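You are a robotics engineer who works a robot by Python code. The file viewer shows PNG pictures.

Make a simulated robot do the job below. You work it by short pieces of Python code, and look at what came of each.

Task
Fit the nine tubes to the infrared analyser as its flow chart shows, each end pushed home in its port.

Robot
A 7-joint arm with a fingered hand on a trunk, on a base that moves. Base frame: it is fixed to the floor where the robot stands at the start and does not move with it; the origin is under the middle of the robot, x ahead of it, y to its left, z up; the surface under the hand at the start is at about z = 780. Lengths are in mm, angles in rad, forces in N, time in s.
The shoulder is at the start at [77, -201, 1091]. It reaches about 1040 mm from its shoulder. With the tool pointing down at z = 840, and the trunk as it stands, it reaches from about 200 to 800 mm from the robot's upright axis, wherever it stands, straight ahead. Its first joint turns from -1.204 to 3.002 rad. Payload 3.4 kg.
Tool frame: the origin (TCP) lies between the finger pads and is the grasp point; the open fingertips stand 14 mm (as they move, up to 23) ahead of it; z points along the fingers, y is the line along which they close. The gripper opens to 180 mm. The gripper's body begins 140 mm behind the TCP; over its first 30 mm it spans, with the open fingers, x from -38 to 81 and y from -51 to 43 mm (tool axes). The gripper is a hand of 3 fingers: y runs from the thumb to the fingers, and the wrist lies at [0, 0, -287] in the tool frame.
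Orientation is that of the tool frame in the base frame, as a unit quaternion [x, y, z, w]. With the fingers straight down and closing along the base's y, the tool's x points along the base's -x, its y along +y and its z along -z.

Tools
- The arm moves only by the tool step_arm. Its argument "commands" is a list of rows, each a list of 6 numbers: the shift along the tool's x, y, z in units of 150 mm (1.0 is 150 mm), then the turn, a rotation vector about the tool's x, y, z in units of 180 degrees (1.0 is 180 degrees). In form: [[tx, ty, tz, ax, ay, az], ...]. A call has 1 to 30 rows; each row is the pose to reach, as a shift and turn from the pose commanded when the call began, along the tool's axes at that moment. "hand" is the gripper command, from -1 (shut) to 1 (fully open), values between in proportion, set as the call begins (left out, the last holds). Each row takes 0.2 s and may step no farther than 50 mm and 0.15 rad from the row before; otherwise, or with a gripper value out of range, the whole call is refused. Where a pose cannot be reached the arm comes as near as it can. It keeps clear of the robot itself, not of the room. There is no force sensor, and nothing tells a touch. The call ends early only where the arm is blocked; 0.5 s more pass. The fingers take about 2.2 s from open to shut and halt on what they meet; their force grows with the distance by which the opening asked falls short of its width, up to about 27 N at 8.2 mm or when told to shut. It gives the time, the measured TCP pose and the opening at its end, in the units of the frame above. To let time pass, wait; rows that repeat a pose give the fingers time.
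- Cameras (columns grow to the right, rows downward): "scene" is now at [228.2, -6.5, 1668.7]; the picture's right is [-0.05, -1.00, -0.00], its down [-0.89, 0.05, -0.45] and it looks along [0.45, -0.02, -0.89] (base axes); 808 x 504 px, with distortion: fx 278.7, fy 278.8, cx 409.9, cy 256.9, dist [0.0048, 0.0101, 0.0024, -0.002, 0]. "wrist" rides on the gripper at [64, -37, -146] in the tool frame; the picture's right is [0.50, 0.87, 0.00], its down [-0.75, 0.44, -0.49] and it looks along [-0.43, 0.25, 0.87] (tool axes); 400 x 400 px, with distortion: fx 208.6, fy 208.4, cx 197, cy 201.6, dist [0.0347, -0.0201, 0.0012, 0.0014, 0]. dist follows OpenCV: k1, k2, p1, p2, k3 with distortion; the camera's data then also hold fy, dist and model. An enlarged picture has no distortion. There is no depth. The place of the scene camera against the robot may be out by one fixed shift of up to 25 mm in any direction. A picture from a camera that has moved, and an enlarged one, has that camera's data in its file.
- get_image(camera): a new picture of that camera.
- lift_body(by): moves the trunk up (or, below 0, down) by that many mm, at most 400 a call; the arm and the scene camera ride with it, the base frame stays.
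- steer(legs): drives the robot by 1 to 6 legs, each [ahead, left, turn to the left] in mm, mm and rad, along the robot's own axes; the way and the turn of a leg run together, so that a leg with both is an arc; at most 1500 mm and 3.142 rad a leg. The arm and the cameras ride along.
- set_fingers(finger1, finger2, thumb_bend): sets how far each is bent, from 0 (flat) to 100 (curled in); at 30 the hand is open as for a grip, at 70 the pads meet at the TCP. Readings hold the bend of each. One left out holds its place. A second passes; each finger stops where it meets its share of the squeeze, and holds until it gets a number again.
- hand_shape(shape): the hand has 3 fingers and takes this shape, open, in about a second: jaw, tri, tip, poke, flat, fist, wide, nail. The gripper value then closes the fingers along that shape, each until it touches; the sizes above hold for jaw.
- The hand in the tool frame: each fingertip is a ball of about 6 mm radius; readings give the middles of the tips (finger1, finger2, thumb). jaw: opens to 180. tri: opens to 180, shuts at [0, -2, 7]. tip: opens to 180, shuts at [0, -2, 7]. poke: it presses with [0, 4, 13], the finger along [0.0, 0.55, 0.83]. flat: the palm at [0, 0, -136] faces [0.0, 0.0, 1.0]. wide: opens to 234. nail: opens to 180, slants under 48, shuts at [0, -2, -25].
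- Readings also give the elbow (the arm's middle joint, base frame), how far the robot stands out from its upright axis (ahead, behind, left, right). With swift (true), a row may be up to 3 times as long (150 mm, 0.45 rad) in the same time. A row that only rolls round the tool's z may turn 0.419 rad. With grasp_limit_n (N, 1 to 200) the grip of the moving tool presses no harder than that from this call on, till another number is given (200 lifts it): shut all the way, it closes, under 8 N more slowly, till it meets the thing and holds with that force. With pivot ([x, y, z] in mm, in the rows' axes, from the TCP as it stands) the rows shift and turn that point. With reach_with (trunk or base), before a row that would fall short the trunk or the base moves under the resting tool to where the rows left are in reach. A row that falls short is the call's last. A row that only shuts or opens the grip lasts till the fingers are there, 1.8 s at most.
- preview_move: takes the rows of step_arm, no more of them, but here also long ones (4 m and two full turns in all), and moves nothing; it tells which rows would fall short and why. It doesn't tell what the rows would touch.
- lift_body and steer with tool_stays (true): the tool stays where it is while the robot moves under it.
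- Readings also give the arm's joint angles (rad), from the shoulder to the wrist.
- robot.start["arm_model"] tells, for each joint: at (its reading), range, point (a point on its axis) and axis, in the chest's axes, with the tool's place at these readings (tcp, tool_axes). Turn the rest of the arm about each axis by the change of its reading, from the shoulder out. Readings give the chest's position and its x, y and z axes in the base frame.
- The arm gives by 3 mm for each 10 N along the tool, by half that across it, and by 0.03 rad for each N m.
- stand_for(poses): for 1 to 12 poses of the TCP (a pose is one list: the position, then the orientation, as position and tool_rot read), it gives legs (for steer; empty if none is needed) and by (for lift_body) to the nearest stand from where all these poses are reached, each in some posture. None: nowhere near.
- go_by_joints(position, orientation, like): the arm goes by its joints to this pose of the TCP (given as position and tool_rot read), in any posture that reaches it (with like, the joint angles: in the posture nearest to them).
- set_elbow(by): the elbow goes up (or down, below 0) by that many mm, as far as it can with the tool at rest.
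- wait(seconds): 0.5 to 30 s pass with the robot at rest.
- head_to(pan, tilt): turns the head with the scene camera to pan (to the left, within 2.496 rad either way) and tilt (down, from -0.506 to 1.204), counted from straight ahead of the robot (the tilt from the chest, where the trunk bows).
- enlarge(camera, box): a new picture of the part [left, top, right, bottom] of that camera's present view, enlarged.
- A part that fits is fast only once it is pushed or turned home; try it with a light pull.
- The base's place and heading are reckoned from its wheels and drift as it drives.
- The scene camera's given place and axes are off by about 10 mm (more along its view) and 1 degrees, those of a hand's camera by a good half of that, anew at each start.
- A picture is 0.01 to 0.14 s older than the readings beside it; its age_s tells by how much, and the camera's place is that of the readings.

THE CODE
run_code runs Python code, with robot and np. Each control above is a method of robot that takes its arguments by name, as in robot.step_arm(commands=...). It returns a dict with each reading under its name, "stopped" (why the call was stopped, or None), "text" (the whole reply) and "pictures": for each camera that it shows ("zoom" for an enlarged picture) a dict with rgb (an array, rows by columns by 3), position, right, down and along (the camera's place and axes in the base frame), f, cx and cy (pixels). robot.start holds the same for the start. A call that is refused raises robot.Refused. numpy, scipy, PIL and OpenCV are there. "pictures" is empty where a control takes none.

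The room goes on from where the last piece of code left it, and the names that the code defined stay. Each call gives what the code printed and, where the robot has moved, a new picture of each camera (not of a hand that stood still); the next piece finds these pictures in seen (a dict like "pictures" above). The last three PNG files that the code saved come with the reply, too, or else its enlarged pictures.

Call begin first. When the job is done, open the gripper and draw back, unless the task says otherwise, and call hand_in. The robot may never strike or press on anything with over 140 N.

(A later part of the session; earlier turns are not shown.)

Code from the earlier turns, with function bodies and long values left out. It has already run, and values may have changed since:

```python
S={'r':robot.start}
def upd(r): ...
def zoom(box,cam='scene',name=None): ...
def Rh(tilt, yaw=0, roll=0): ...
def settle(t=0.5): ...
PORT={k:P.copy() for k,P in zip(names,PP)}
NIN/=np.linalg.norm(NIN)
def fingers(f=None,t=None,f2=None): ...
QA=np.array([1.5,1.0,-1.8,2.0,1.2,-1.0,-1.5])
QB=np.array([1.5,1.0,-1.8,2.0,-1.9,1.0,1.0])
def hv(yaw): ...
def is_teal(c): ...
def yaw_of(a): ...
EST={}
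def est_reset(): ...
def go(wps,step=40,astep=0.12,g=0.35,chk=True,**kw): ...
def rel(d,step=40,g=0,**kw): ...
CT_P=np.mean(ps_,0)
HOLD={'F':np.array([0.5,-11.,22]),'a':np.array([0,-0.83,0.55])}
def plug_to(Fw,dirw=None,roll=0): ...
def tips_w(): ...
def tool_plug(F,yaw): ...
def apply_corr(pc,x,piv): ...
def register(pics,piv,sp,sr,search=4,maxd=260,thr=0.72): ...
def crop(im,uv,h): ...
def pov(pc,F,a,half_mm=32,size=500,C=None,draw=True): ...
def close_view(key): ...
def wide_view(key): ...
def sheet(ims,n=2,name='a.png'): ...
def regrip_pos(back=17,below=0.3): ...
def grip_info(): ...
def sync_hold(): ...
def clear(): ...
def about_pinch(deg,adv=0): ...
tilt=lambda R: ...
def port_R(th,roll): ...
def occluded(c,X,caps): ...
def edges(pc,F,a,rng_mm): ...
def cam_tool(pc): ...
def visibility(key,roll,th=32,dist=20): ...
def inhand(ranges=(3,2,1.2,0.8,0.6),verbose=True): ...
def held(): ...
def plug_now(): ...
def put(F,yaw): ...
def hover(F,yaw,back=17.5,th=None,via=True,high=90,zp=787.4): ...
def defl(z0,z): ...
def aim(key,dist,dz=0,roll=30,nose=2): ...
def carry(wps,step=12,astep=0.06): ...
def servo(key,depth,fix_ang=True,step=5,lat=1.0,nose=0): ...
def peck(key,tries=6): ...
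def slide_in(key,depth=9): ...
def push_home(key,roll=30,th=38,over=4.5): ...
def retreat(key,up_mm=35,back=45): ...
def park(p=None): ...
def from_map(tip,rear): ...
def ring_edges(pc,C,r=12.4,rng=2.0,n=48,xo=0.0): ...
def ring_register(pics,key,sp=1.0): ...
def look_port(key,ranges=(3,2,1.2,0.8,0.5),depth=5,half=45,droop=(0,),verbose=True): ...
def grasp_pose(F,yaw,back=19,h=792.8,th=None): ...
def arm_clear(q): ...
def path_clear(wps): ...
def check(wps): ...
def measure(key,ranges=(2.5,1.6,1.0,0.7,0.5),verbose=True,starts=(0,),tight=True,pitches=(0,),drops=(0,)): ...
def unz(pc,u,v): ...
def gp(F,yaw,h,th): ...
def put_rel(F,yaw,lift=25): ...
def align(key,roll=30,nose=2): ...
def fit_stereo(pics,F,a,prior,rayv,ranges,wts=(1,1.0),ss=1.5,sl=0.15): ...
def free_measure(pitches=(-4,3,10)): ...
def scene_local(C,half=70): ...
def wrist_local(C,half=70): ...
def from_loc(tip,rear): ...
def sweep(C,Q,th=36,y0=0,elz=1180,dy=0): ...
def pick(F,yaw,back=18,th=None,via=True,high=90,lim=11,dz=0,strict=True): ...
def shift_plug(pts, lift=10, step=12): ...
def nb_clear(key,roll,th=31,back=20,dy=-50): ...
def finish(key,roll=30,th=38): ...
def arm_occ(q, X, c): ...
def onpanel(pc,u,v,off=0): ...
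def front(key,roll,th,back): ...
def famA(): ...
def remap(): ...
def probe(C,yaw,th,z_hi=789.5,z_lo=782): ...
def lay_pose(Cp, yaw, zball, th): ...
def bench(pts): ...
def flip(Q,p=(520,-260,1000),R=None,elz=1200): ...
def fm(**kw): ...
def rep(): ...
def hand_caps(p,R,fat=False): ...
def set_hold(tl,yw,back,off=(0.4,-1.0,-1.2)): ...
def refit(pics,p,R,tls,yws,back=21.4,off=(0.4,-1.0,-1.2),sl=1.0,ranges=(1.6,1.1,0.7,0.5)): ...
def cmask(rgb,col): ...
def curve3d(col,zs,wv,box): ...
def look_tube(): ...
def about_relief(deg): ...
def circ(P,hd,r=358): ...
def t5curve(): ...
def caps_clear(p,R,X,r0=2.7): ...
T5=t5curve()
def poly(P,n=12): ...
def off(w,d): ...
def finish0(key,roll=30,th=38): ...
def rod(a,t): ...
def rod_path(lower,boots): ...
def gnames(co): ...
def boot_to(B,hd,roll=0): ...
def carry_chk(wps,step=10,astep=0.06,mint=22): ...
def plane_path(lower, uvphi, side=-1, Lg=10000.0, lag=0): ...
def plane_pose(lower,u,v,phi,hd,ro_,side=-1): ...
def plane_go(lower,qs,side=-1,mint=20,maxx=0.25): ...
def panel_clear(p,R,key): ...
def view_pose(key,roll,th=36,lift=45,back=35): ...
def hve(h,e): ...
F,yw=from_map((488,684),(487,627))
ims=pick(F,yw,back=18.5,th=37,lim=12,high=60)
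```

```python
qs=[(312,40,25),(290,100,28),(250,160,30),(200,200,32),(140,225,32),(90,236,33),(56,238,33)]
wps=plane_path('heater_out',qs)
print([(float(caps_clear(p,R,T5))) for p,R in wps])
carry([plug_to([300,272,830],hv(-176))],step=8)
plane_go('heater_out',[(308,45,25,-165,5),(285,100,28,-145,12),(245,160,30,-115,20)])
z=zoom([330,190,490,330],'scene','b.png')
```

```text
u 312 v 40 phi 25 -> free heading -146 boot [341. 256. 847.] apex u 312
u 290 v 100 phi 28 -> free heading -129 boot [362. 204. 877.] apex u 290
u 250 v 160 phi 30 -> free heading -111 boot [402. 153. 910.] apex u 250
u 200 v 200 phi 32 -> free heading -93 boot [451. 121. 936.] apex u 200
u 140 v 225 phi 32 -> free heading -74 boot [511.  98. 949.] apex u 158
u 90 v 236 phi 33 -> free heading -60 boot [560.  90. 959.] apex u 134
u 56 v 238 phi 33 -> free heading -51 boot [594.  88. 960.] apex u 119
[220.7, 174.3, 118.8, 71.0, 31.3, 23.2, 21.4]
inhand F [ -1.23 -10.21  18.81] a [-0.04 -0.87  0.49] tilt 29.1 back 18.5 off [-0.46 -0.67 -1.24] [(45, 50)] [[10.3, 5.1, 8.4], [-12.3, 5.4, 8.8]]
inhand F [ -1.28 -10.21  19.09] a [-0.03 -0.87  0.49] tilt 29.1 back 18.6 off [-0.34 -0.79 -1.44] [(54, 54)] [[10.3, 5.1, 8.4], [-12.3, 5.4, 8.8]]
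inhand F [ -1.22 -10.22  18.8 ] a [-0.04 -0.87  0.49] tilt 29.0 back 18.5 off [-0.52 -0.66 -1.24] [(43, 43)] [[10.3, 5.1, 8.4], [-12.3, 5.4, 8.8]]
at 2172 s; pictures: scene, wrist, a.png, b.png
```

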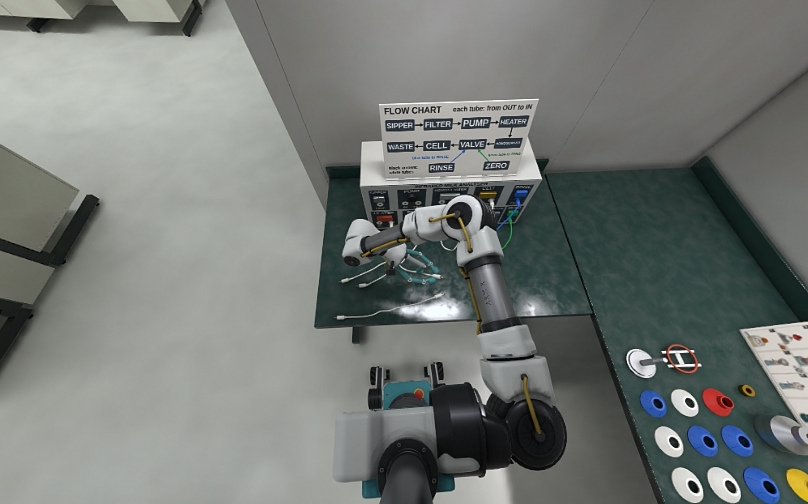

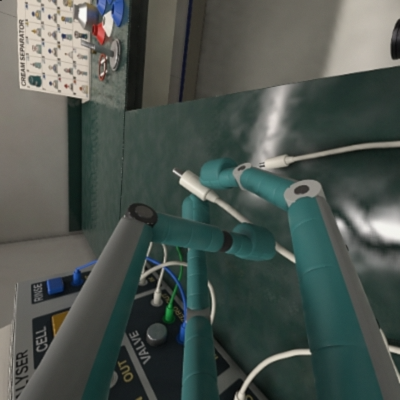

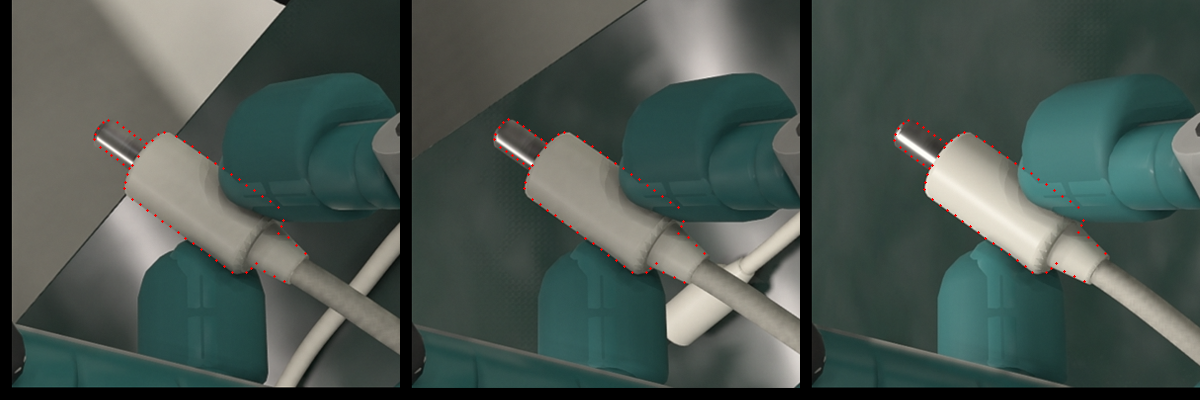

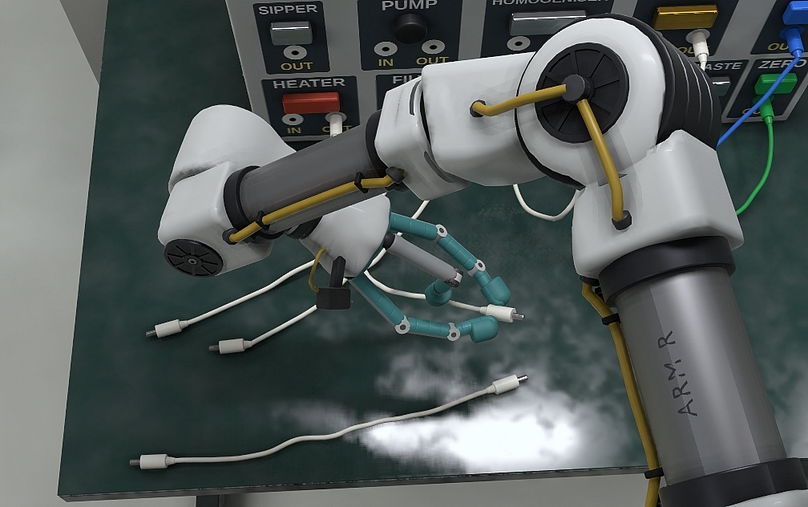

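```python
_=plane_path('heater_out',[(225,160,0),(210,165,0)])
ims=[]
for B_,h_ in (((415,140,850),-108),((432,132,812),-100),((440,128,808),-85),((440,128,808),-70),((440,128,808),-55)):
    carry([boot_to(B_,h_)],step=10,astep=0.06); ims.append(inhand()); Fw,aw=plug_now(); print('   heading',yaw_of(aw))
    if abs(HOLD['a'][0])>0.25 or HOLD['q']<25: break
sheet(ims,3); z=zoom([330,190,490,330],'scene','b.png')
```

```text
u 225 v 160 phi 0 -> free heading -95 boot [426. 131. 830.] apex u 225
u 210 v 165 phi 0 -> free heading -88 boot [441. 126. 830.] apex u 211
inhand F [ -1.61 -10.01  19.73] a [-0.04 -0.86  0.5 ] tilt 30.3 back 18.8 off [-0.22 -0.95 -1.64] [(44, 47)] [[10.3, 5.1, 8.4], [-12.3, 5.4, 8.8]]
   heading -107.8173810133913
inhand F [-1.39 -9.96 19.37] a [-0.05 -0.86  0.52] tilt 31.0 back 19.3 off [-0.38 -0.8  -1.37] [(52, 55)] [[10.3, 5.1, 8.4], [-11.9, 6.4, 7.7]]
   heading -99.66233426436955
inhand F [ -1.33 -10.21  18.77] a [-0.05 -0.87  0.48] tilt 28.8 back 18.6 off [-0.46 -0.66 -1.25] [(53, 55)] [[10.3, 5.1, 8.4], [-12.0, 5.7, 8.7]]
   heading -84.93339047973838
inhand F [-1.56 -9.72 19.75] a [-0.06 -0.84  0.53] tilt 32.1 back 18.8 off [-0.44 -0.74 -1.22] [(49, 50)] [[10.3, 5.1, 8.4], [-12.0, 5.7, 8.7]]
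   heading -69.45396950444663
inhand F [-1.24 -9.68 19.66] a [-0.05 -0.85  0.53] tilt 32.1 back 18.7 off [-0.48 -0.72 -1.18] [(48, 49)] [[10.3, 5.1, 8.4], [-12.0, 5.7, 8.7]]
   heading -55.78687341910804
at 2182 s; pictures: scene, wrist, a.png, b.png
```

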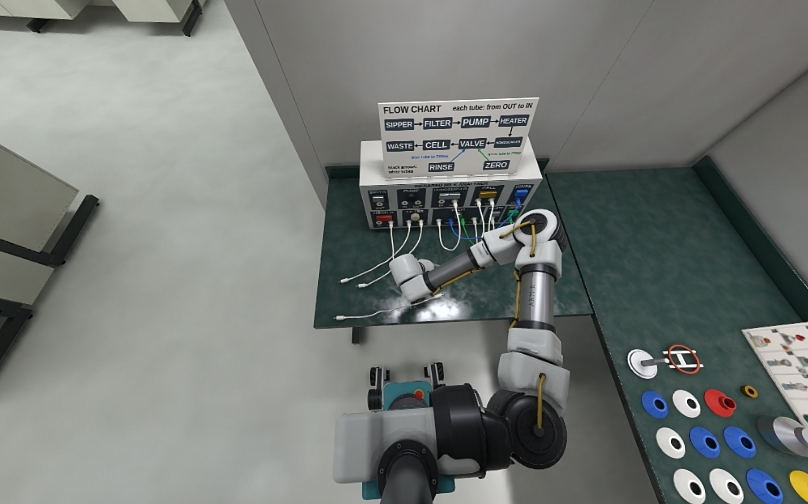

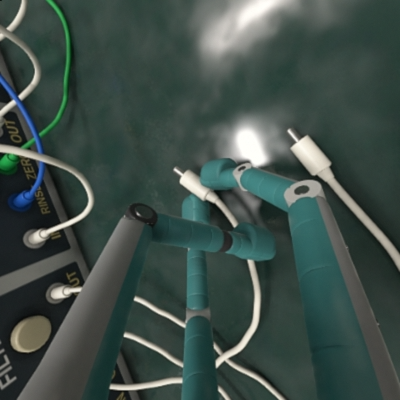

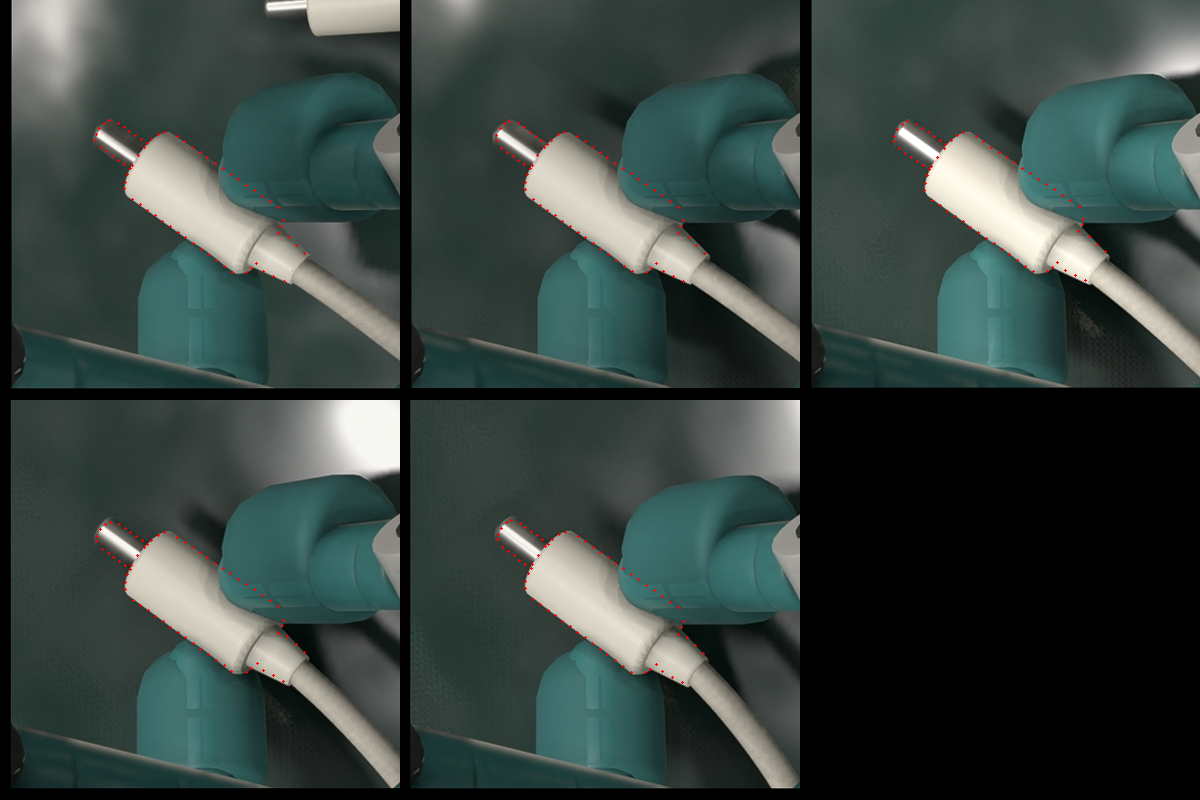

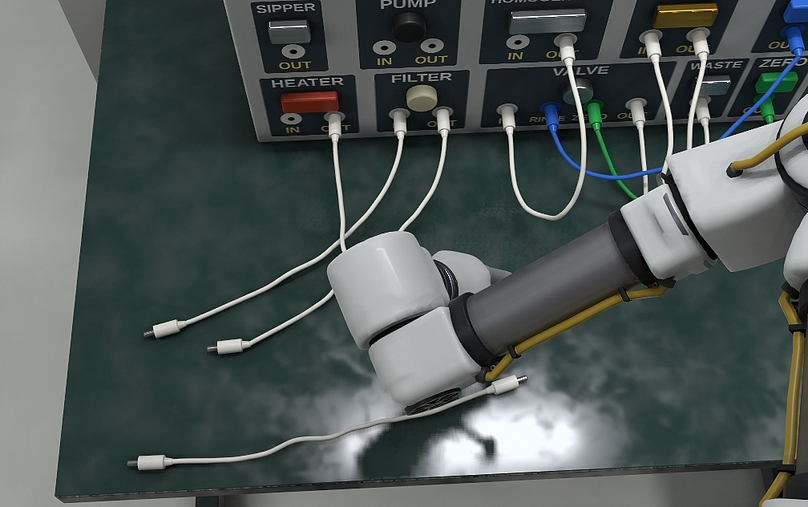

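```python
ims=[]
for B_,h_ in (((440,128,808),-42),((440,128,808),-32)):
    carry([boot_to(B_,h_)],step=10,astep=0.06); ims.append(inhand()); Fw,aw=plug_now(); print('   heading',yaw_of(aw))
    if abs(HOLD['a'][0])>0.2 or HOLD['q']<25: break
else:
    settle(4); ims.append(inhand())
sheet(ims,3)
```

```text
inhand F [-0.22 -9.5  19.68] a [ 0.   -0.86  0.51] tilt 30.6 back 18.5 off [-0.54 -1.02 -1.71] [(50, 51)] [[10.3, 5.1, 8.4], [-12.0, 5.7, 8.7]]
   heading -44.95374305896668
Traceback (most recent call last):
  File "code231", line 3, in <module>
    carry([boot_to(B_,h_)],step=10,astep=0.06); ims.append(inhand()); Fw,aw=plug_now(); print('   heading',yaw_of(aw))
    ~~~~~^^^^^^^^^^^^^^^^^^^^^^^^^^^^^^^^^^^^^
  File "code57", line 8, in carry
    if not held(): raise RuntimeError('dropped')
                   ^^^^^^^^^^^^^^^^^^^^^^^^^^^^^
RuntimeError: dropped
at 2188 s; pictures: scene, wrist, 4364_zoom.png
```

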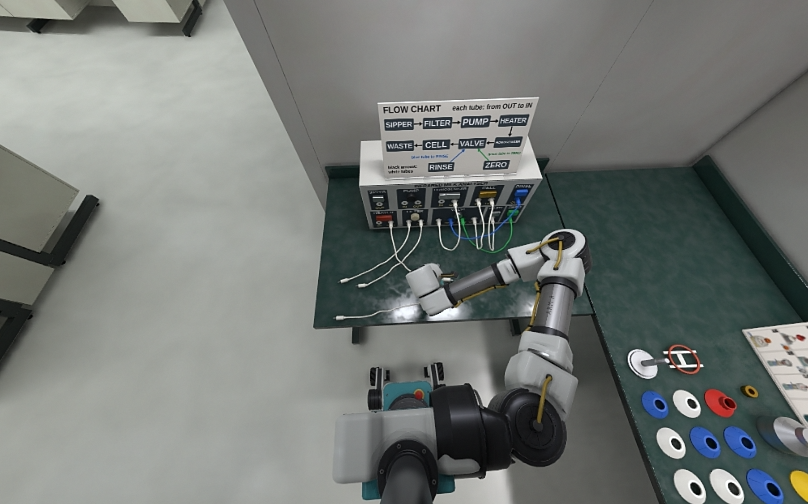

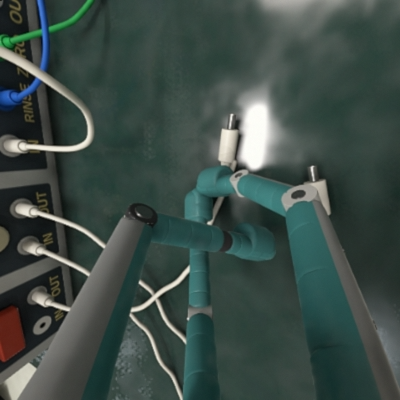

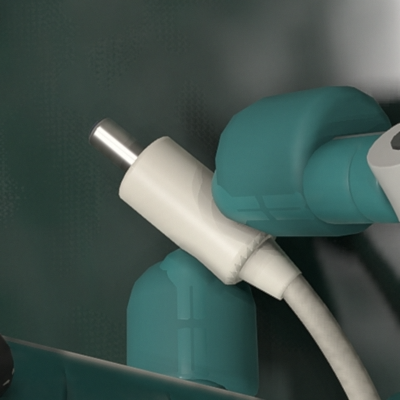

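```python
fingers(63); rel([0,0,60],step=15); 
go([(np.array([430,100,1010.]),None)],g=0.4); im=remap()
```

```text
Traceback (most recent call last):
  File "code232", line 2, in <module>
    go([(np.array([430,100,1010.]),None)],g=0.4); im=remap()
    ~~^^^^^^^^^^^^^^^^^^^^^^^^^^^^^^^^^^^^^^^^^^
  File "code29", line 26, in go
    if 'every row' not in txt: raise RuntimeError(txt)
                               ^^^^^^^^^^^^^^^^^^^^^^^
RuntimeError: would fall short: row 3 (row 3: joint 4, 6 at its end (1 is at the shoulder); short by 15.0 mm and 0.0 rad; another posture of the arm reaches the last pose; with reach_with the robot looks for a place from which the rows are in reach)
at 2191 s; pictures: scene, wrist
```

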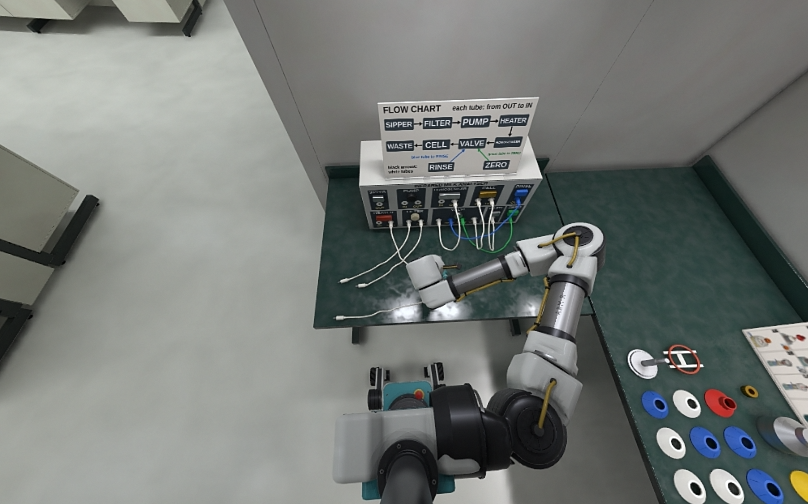

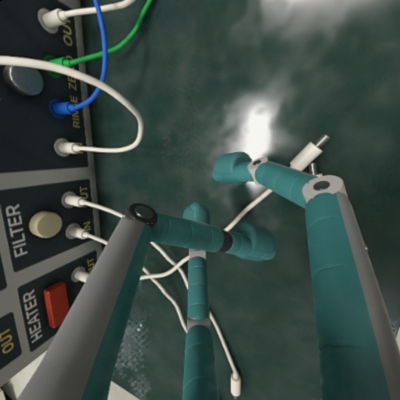

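```python
go([(np.array([470,100,960.]),Rh(22,-50)),(np.array([500,20,1020.]),Rh(22,-40))],g=0.4); im=remap()
```

```text
at 2196 s; pictures: scene, wrist, a.png
```

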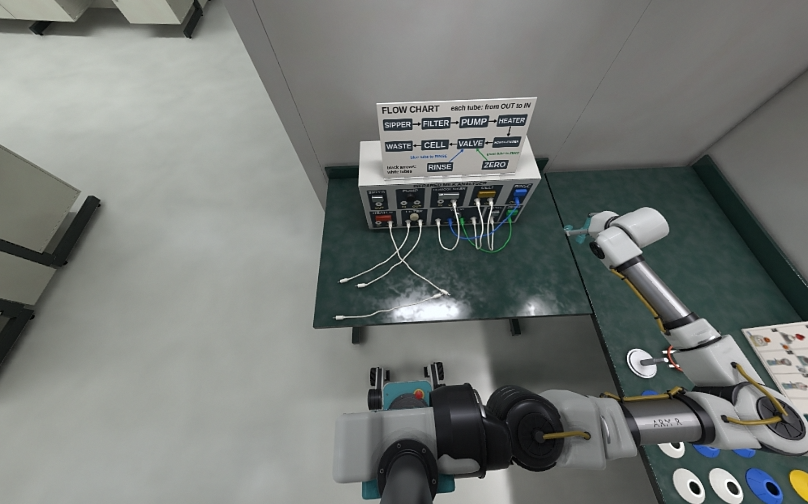

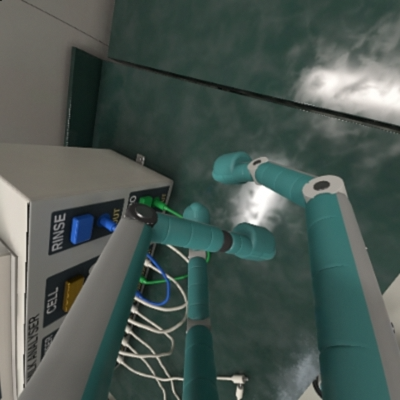

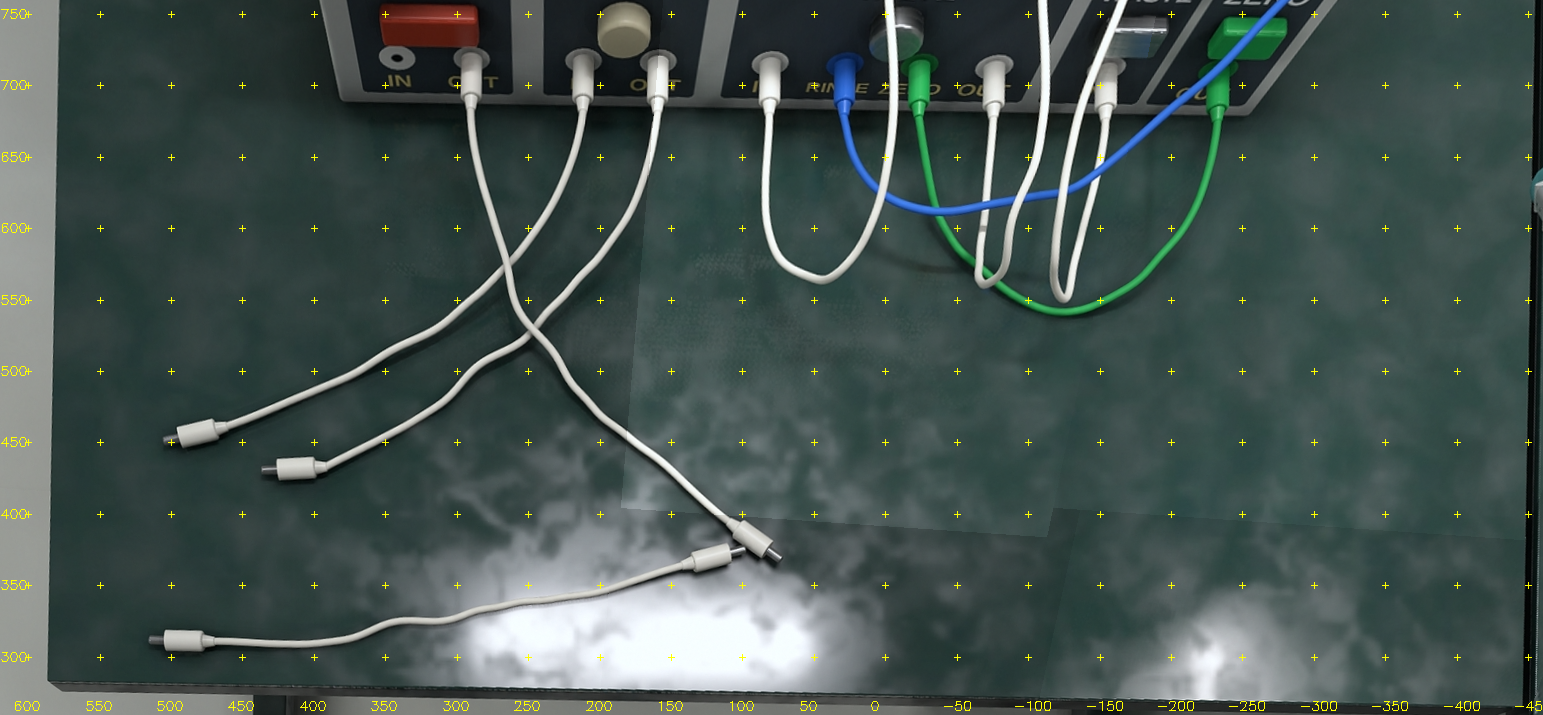

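```python
F,yw=from_map((149,640),(204,641)); print(F,yw)
flip(QB)
go([(np.array([420,-50,1010.]),Rh(35,50)),(np.array([370,300,980.]),Rh(35,80)),(np.array([315,480,900.]),Rh(36,88))],g=0.5); print(S['r']['joint angles'],S['r']['elbow'])
ims=pick(F,yw,back=19,th=39,lim=12,high=60); sheet(ims,3)
```

```text
[311.79 503.95 787.4 ] 88.95837332399005
True [ 0.7   1.4  -0.49  1.71 -1.97  1.33  0.58]
t: 2202.5
position: [518.6, -259.6, 1000.5]
tool_rot: [-0.554, 0.791, -0.214, 0.149]
grip_width: 50.1
shape: fingers
bend: [63.0, 63.0, 100.0]
fingertips: [[19.7, 11.3, 8.3], [-18.6, 10.9, 6.8], [0.0,
[0.745, 1.429, -0.545, 1.735, -1.946, 1.314, 0.595] [44.9, -316.8, 1209.9]
[0.911, 0.295, -1.141, 1.923, -2.054, 1.314, -0.162] [276.9, -20.0, 1020.3]
low elbow [239.6, -40.1, 985.8]
plug [312.85 502.88 786.45] yaw 88.7 pitch 1.7 [(53, 54)] moved [ 1.07 -1.07 -0.95]
low elbow [236.3, -37.6, 979.4]
low elbow [233.8, -44.0, 975.4]
at table: shift [ 0.41  0.27 -0.22] [(62, 63)] z meas/cmd 800.7/799.0 finger defl [0.02 0.04] [-0.01  0.04]
low elbow [238.2, -38.9, 982.4]
inhand F [ 0.03 -6.81 20.7 ] a [-0.01 -0.82  0.57] tilt 34.9 back 17.3 off [-1.12 -1.64 -2.37] [(52, 54)] [[9.5, 5.9, 9.0], [-11.3, 5.5, 7.9]]
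at 2218 s; pictures: scene, wrist, a.png
```

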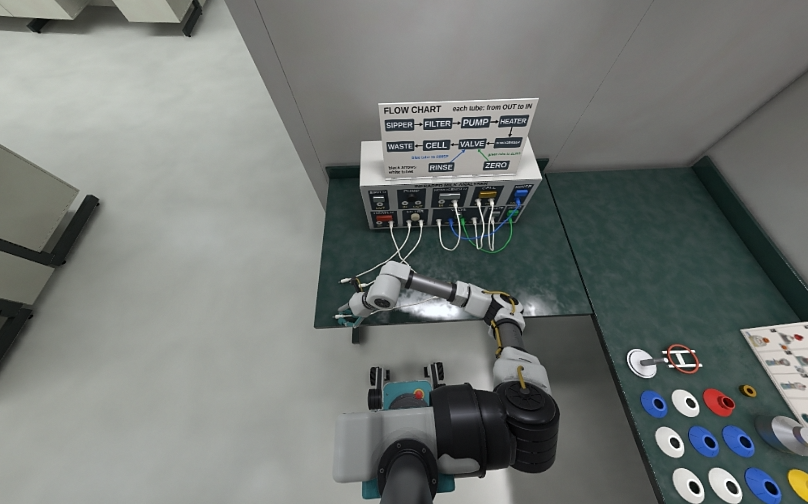

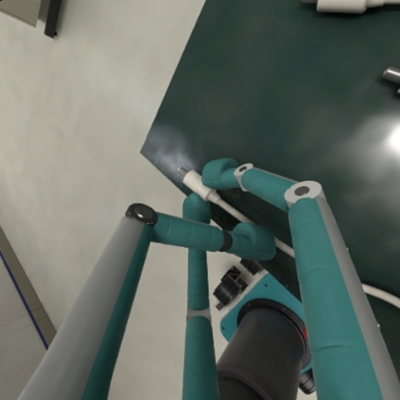

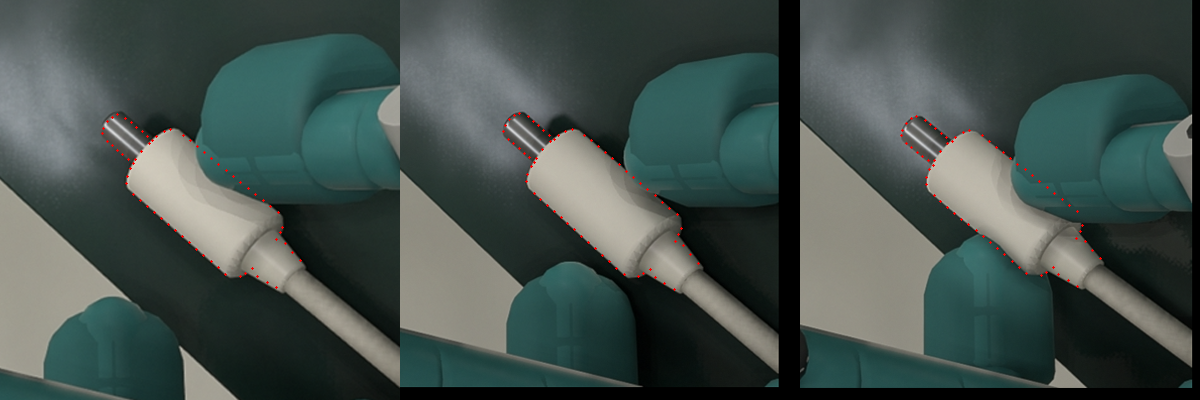

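```python
carry([plug_to([325,510,840],hve(88,8))],step=10)
p_,R_=EST['p'].copy(),EST['R'].copy()
r=upd(robot.set_elbow(by=170)); settle(); est_reset(); print(S['r']['elbow'],S['r']['joint angles'],held())
carry_chk([plug_to([400,535,865],hve(80,13)),plug_to([470,520,878],hve(66,15)),plug_to([545,470,878],hve(48,15))])
z=zoom([310,200,470,330],'scene','b.png'); print(S['r']['elbow'])
```

```text
low elbow [240.7, -40.5, 986.4]
[338.7, -44.6, 1149.2] [1.36, 0.365, -1.787, 1.848, -1.901, 0.602, 0.028] True
inhand F [ 0.21 -7.2  20.13] a [ 0.   -0.84  0.55] tilt 33.1 back 17.2 off [-1.09 -1.49 -2.28] [(41, 44)] [[9.5, 5.9, 9.0], [-11.3, 5.5, 7.9]]
inhand F [ 0.16 -7.28 20.19] a [-0.   -0.84  0.54] tilt 32.4 back 17.3 off [-1.06 -1.58 -2.49] [(46, 48)] [[9.5, 5.9, 9.0], [-11.3, 5.5, 7.9]]
inhand F [ 0.25 -7.23 20.28] a [ 0.   -0.84  0.54] tilt 32.8 back 17.3 off [-1.1  -1.59 -2.47] [(46, 51)] [[9.5, 5.9, 9.0], [-11.3, 5.5, 7.9]]
[320.9, -53.5, 1117.3]
at 2231 s; pictures: scene, wrist, a.png, b.png
```

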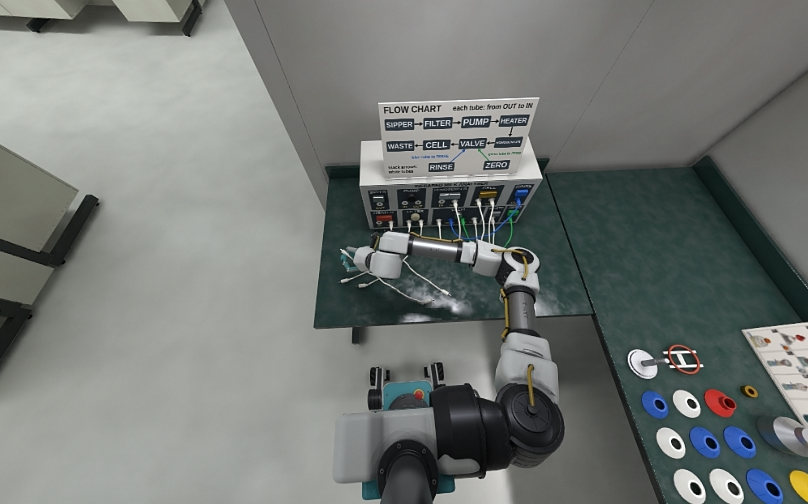

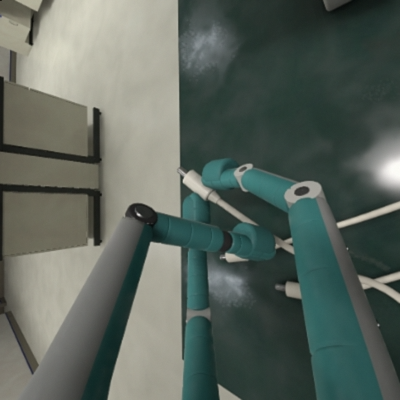

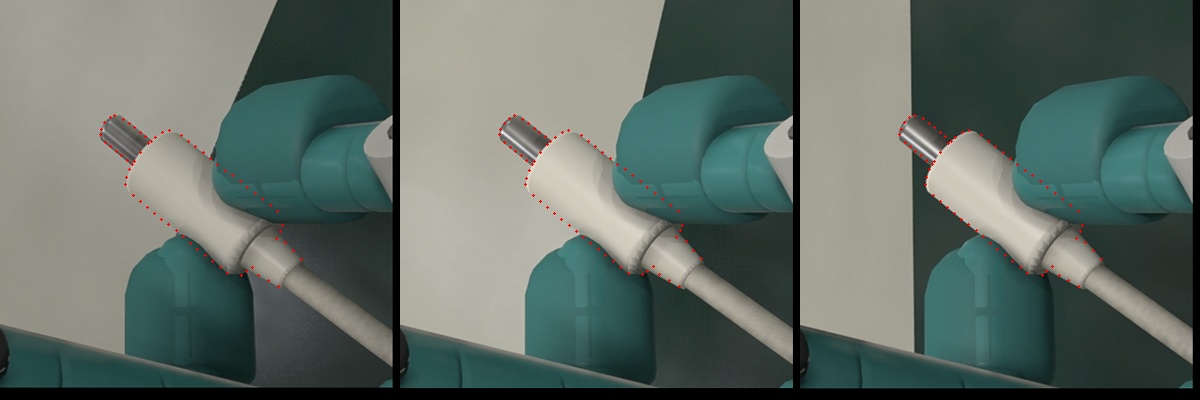

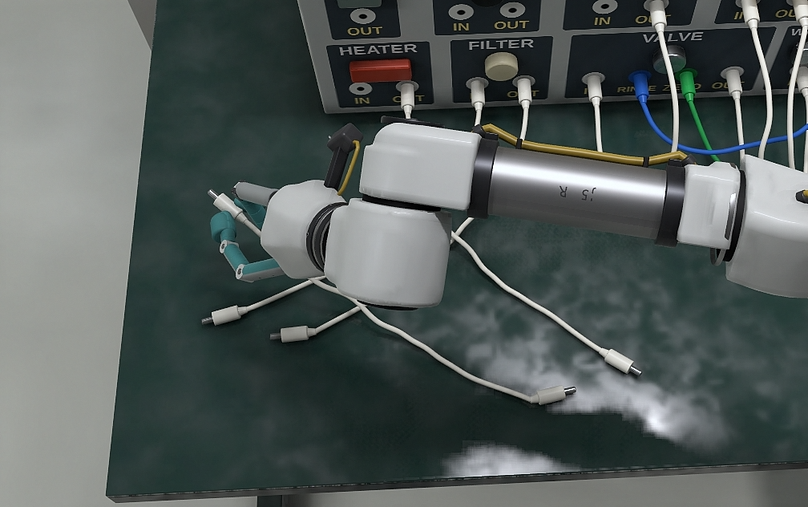

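```python
for ro_ in (8,12,15,18,22): print(ro_,visibility('heater_in',ro_),nb_clear('heater_in',ro_,33))
print(check([plug_to([595,410,868],hve(30,12),6),plug_to([620,365,850],hve(14,7),12),aim('heater_in',45,5,15),aim('heater_in',-10,0,15)]))
carry_chk([plug_to([595,410,868],hve(30,12),6),plug_to([620,365,850],hve(14,7),12),aim('heater_in',45,5,15)])
```

```text
8 0/0 5.4
12 0/0 3.8
15 0/0 2.3
18 0/0 0.6
22 0/0 -1.2
every row is in reach
inhand F [ 0.1  -7.42 20.1 ] a [-0.   -0.85  0.52] tilt 31.4 back 17.3 off [-1.01 -1.61 -2.64] [(50, 51)] [[9.5, 5.9, 9.0], [-11.3, 5.5, 7.9]]
inhand F [-0.02 -7.34 20.17] a [-0.01 -0.85  0.53] tilt 32.0 back 17.3 off [-1.09 -1.59 -2.56] [(46, 47)] [[9.5, 5.9, 9.0], [-11.3, 5.5, 7.9]]
inhand F [ 0.01 -7.38 19.9 ] a [-0.02 -0.85  0.52] tilt 31.4 back 17.4 off [-0.6  -1.5  -2.47] [(48, 51)] [[9.5, 5.9, 9.0], [-10.1, 6.1, 7.7]]
at 2238 s; pictures: scene, wrist, a.png
```

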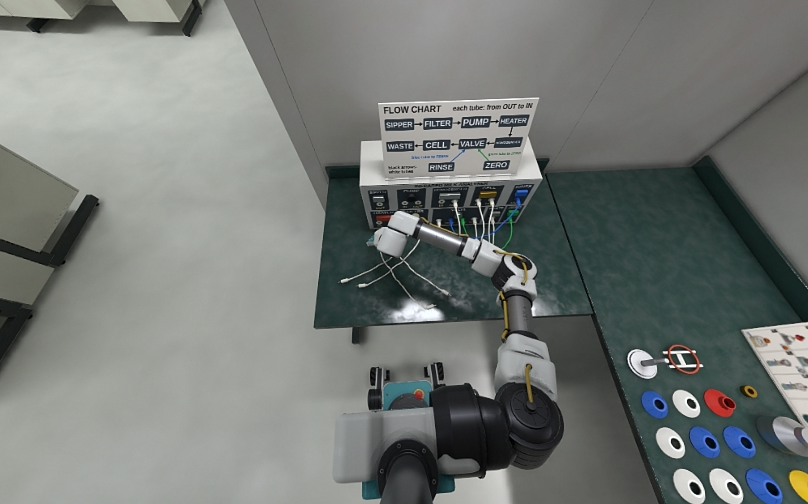

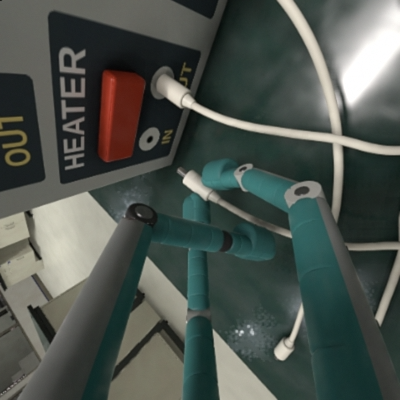

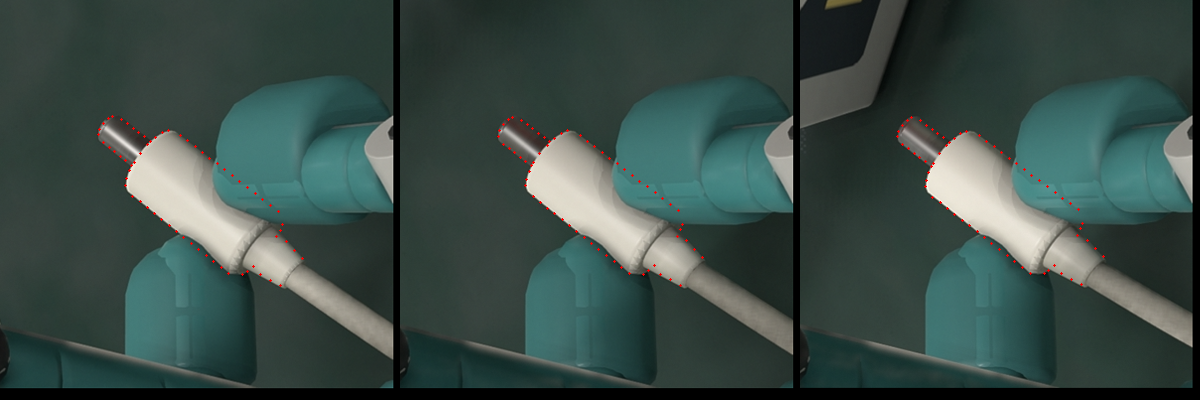

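```python
T4L=poly([(690,286,830),(654,286,830),(620,283,826),(585,272,815),(550,258,800)])
for ro_ in (-50,-40,-30,-25,-20,-15,-10,-5,0,24,26,28,30,33):
    w=aim('heater_in',-9,0,ro_); cw=w[0]+w[1]@CT_P-PORT['heater_in']; cs=S['tl'][0]['position']-PORT['heater_in']
    print(ro_,visibility('heater_in',ro_),caps_clear(*w,T4L),'stereo %.0f'%np.degrees(np.arccos(cw@cs/np.linalg.norm(cw)/np.linalg.norm(cs))),check([aim('heater_in',45,5,ro_),w])[:30],path_clear([aim('heater_in',45,5,ro_),w]))
```

```text
-50 28/31 26.5 stereo 32 would fall short: row 9, 10 (r (array([38, 98]), array([ 1.25, -0.4 , -1.52,  0.5 , -2.86,  1.61,  0.73]))
-40 30/35 24.3 stereo 24 every row is in reach (array([ 26, 112]), array([ 1.31, -0.4 , -1.57,  0.45, -2.68,  1.52,  0.8 ]))
-30 30/36 21.8 stereo 16 every row is in reach (array([ 27, 127]), array([ 1.32, -0.22, -1.52,  0.75, -2.6 ,  1.53,  0.91]))
-25 31/36 20.1 stereo 13 every row is in reach (array([ 27, 133]), array([ 1.32, -0.14, -1.5 ,  0.85, -2.58,  1.51,  0.95]))
-20 32/37 18.5 stereo 11 every row is in reach (array([ 27, 138]), array([ 1.32, -0.08, -1.47,  0.94, -2.55,  1.48,  0.99]))
-15 27/27 17.1 stereo 11 every row is in reach (array([ 27, 142]), array([ 1.3 , -0.01, -1.44,  1.02, -2.53,  1.45,  1.02]))
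-10 0/0 15.8 stereo 12 every row is in reach (array([ 28, 145]), array([ 1.29,  0.05, -1.41,  1.09, -2.51,  1.4 ,  1.05]))
-5 0/0 14.8 stereo 14 every row is in reach (array([ 28, 147]), array([ 1.27,  0.11, -1.38,  1.15, -2.48,  1.35,  1.08]))
0 0/0 12.9 stereo 18 every row is in reach (array([ 28, 148]), array([ 1.25,  0.16, -1.36,  1.2 , -2.46,  1.29,  1.1 ]))
24 12/12 1.4 stereo 36 every row is in reach (array([ 29, 136]), array([ 1.12,  0.38, -1.24,  1.34, -2.31,  0.94,  1.12]))
26 26/26 0.5 stereo 38 every row is in reach (array([ 29, 134]), array([ 1.11,  0.4 , -1.24,  1.34, -2.29,  0.91,  1.12]))
28 33/37 -0.8 stereo 40 every row is in reach (array([ 29, 131]), array([ 1.1 ,  0.41, -1.23,  1.34, -2.27,  0.87,  1.11]))
30 32/37 -2.0 stereo 41 every row is in reach (array([ 29, 128]), array([ 1.09,  0.43, -1.23,  1.35, -2.25,  0.84,  1.1 ]))
33 32/37 -3.6 stereo 44 every row is in reach (array([ 29, 122]), array([ 1.07,  0.44, -1.22,  1.34, -2.21,  0.78,  1.09]))
at 2238 s; pictures: scene, wrist
```

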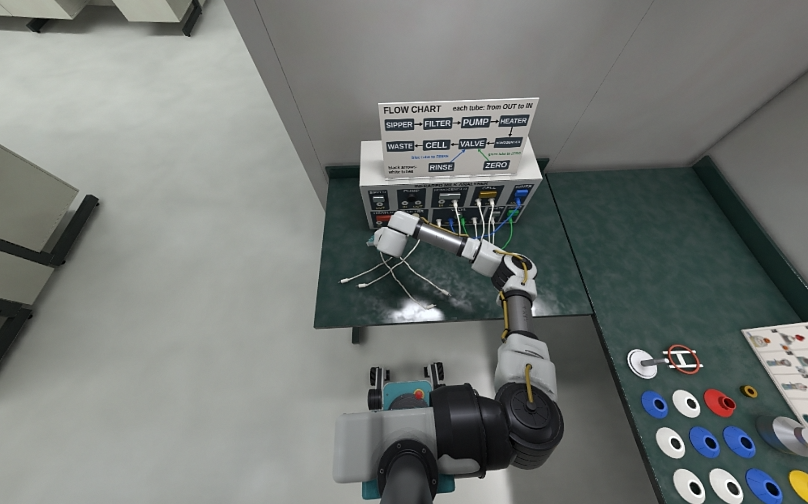

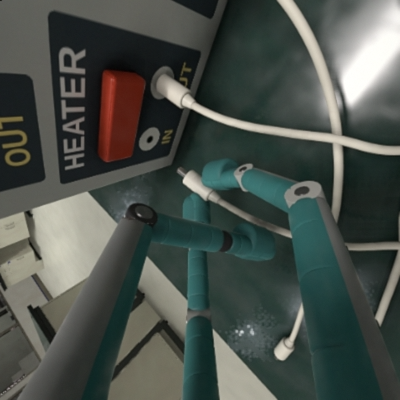

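```python
carry([aim('heater_in',42,4,27)],step=8)
ims=align('heater_in',27); sheet(ims,1)
```

```text
tip [-20.97   4.12  -0.38] ang [1.5 3. ] [(47, 49), (36, 40)] tilt 33/31 back 17.9 s 1.5 off [ 0.45 -2.93 -4.75] | 1 ports  | 5 ports 
tip [-7.2  -1.39 -0.65] ang [-0.17  2.15] [(48, 49), (36, 38)] tilt 33/31 back 17.7 s 1.2 off [ 0.26 -2.75 -4.46] | ring 69  | 4 ports
at 2243 s; pictures: scene, wrist, a.png
```

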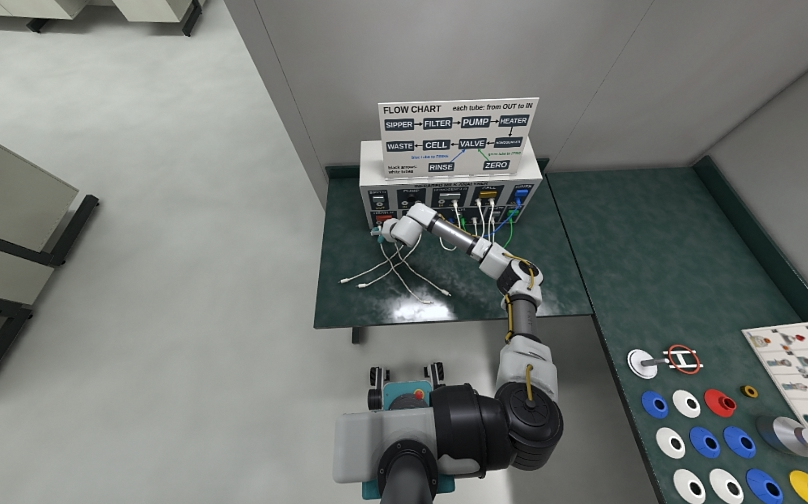

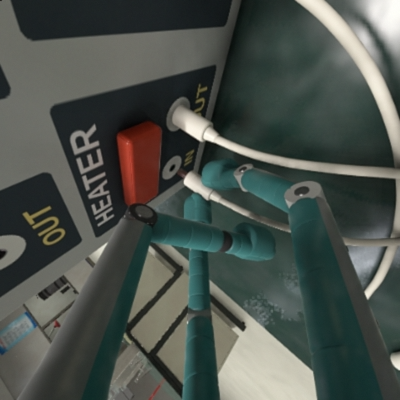

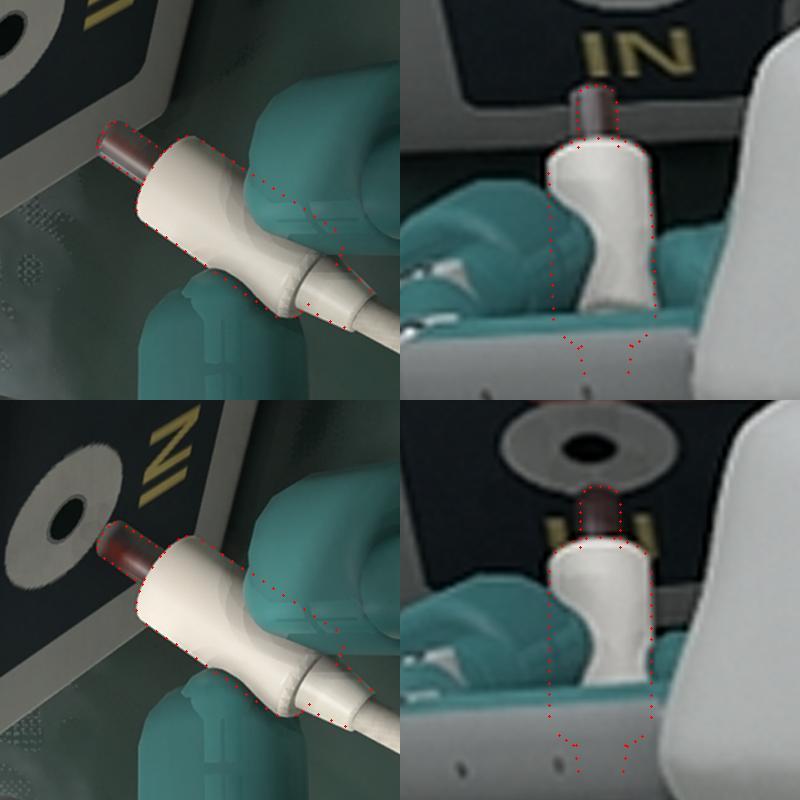

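```python
finish0('heater_in',27,37)
```

```text
tip [-3.71 -0.37 -0.12] ang [-0.06  2.  ] [(43, 44), (32, 36)] tilt 33/31 back 17.9 s 0.4 off [ 0.44 -3.05 -4.9 ] | ring 66  | 4 ports 
tip [-3.14 -0.19  4.55] ang [ 2.34 13.24] [(44, 44), (19, 25)] tilt 33/22 back 15.8 s -2.4 off [-1.14 -2.56 -6.8 ] | ring 67  | 3 ports 
blocked; retry
tip [-6.77  0.74  5.55] ang [-0.86  7.66] [(10, 11), (13, 20)] tilt 33/26 back 15.7 s 0.2 off [ 0.4  -1.88 -3.75] | ring 72  | 4 ports 
tip [-3.35 -3.6   1.  ] ang [-8.38 11.18] [(9, 9), (14, 20)] tilt 33/20 back 14.6 s 0.8 off [ 0.55 -1.63 -4.57] | ring 72  | 4 ports 
tip [-1.85 -0.91 -1.96] ang [-10.3    7.34] [(10, 10), (17, 20)] tilt 33/22 back 15.7 s 0.8 off [ 0.69 -1.85 -4.66] | ring 72  | 3 ports 
tip [-4.42 -0.38  2.24] ang [-7.43  6.92] [(6, 6), (16, 20)] tilt 33/24 back 16.2 s -1.7 off [ 0.89 -1.58 -3.59] | ring 72  | 3 ports 
tip [-3.   -1.09  0.24] ang [-10.14   8.3 ] [(9, 9), (18, 20)] tilt 33/21 back 16.1 s -0.8 off [ 0.98 -1.32 -3.46] | ring 72  | 3 ports 
tip [ 2.2  -0.85  0.3 ] ang [-10.14   9.96] [(3, 3), (8, 14)] tilt 33/20 back 16.1 s -0.2 off [ 0.75 -1.3  -3.65] | ring 72  | 3 ports 
Traceback (most recent call last):
  File "code239", line 1, in <module>
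    finish0('heater_in',27,37)
    ~~~~~~~^^^^^^^^^^^^^^^^^^^
  File "code190", line 2, in finish0
    ims=peck(key,5)[-2:]; ims+=slide_in(key)
        ~~~~^^^^^^^
  File "code58", line 11, in peck
    if not held(): sheet(ims[-6:]); raise RuntimeError('dropped')
                                    ^^^^^^^^^^^^^^^^^^^^^^^^^^^^^
RuntimeError: dropped
at 2254 s; pictures: scene, wrist, a.png
```

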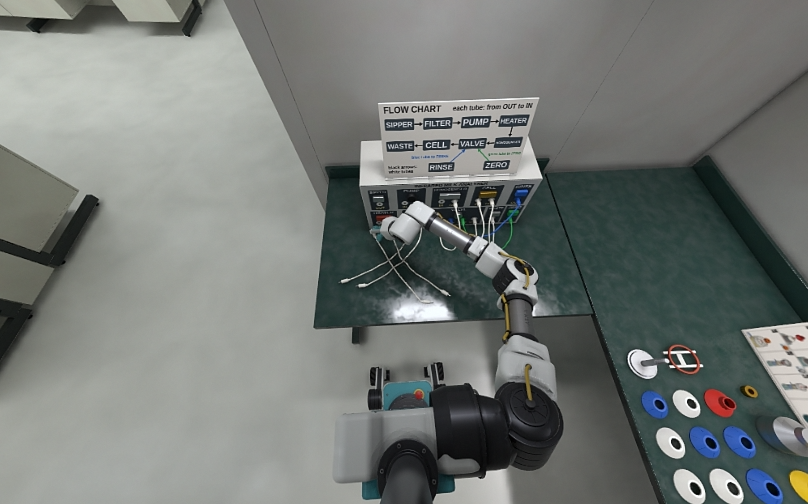

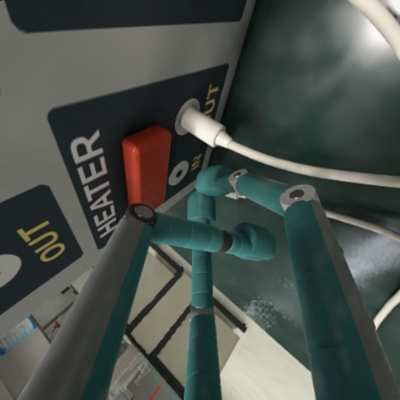

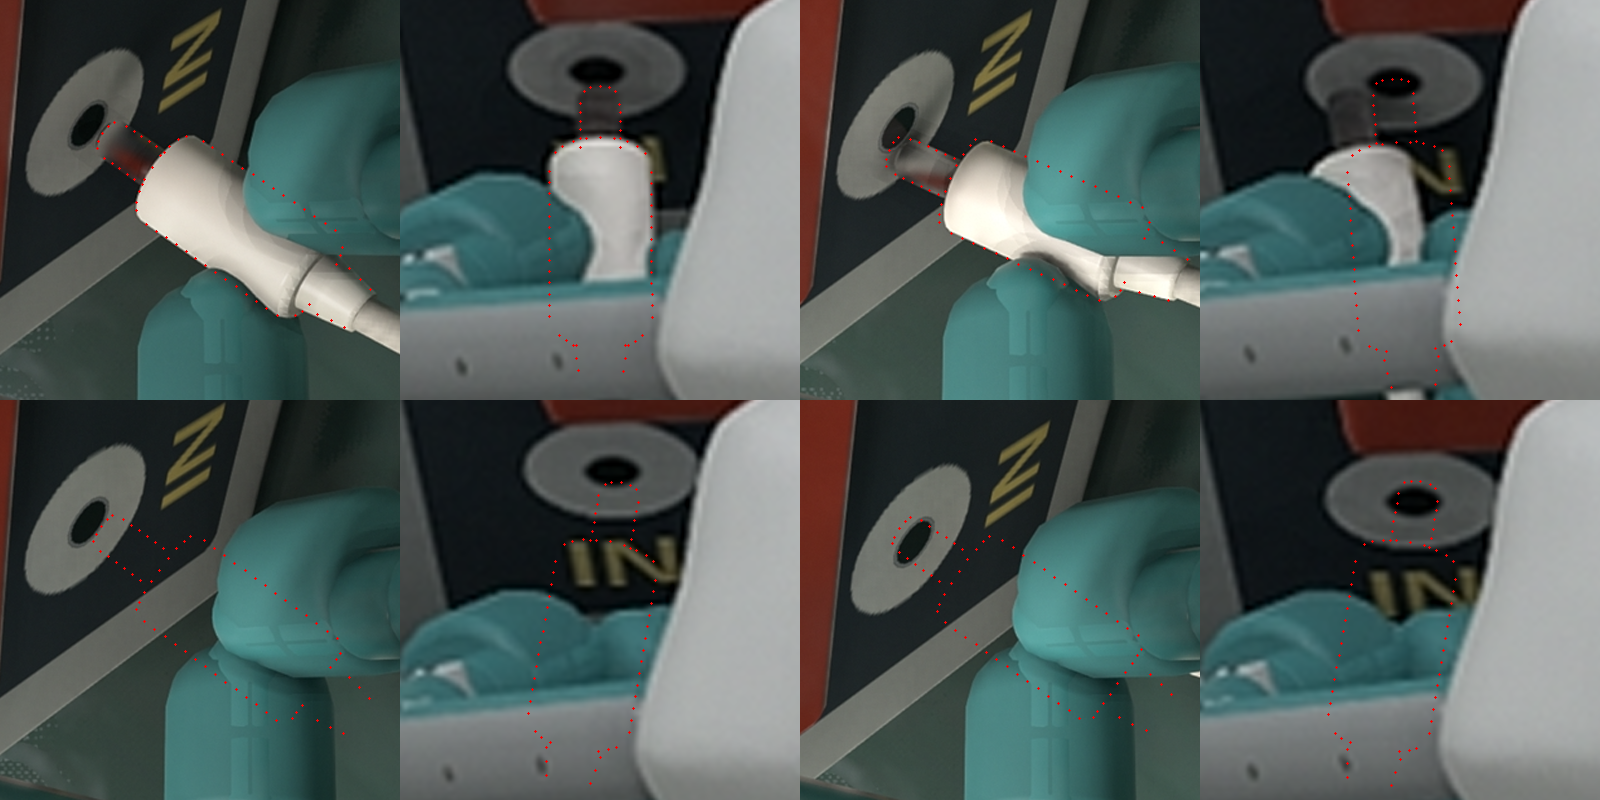

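```python
up=np.cross(EST['R'][:,0],NIN); go([(EST['p']+up*25-NIN*10,None,10),(EST['p']+up*50-NIN*45+[0,0,30],None,20)],chk=False,g=0.5); fingers(63)
im=remap()
```

```text
at 2265 s; pictures: scene, wrist, a.png
```

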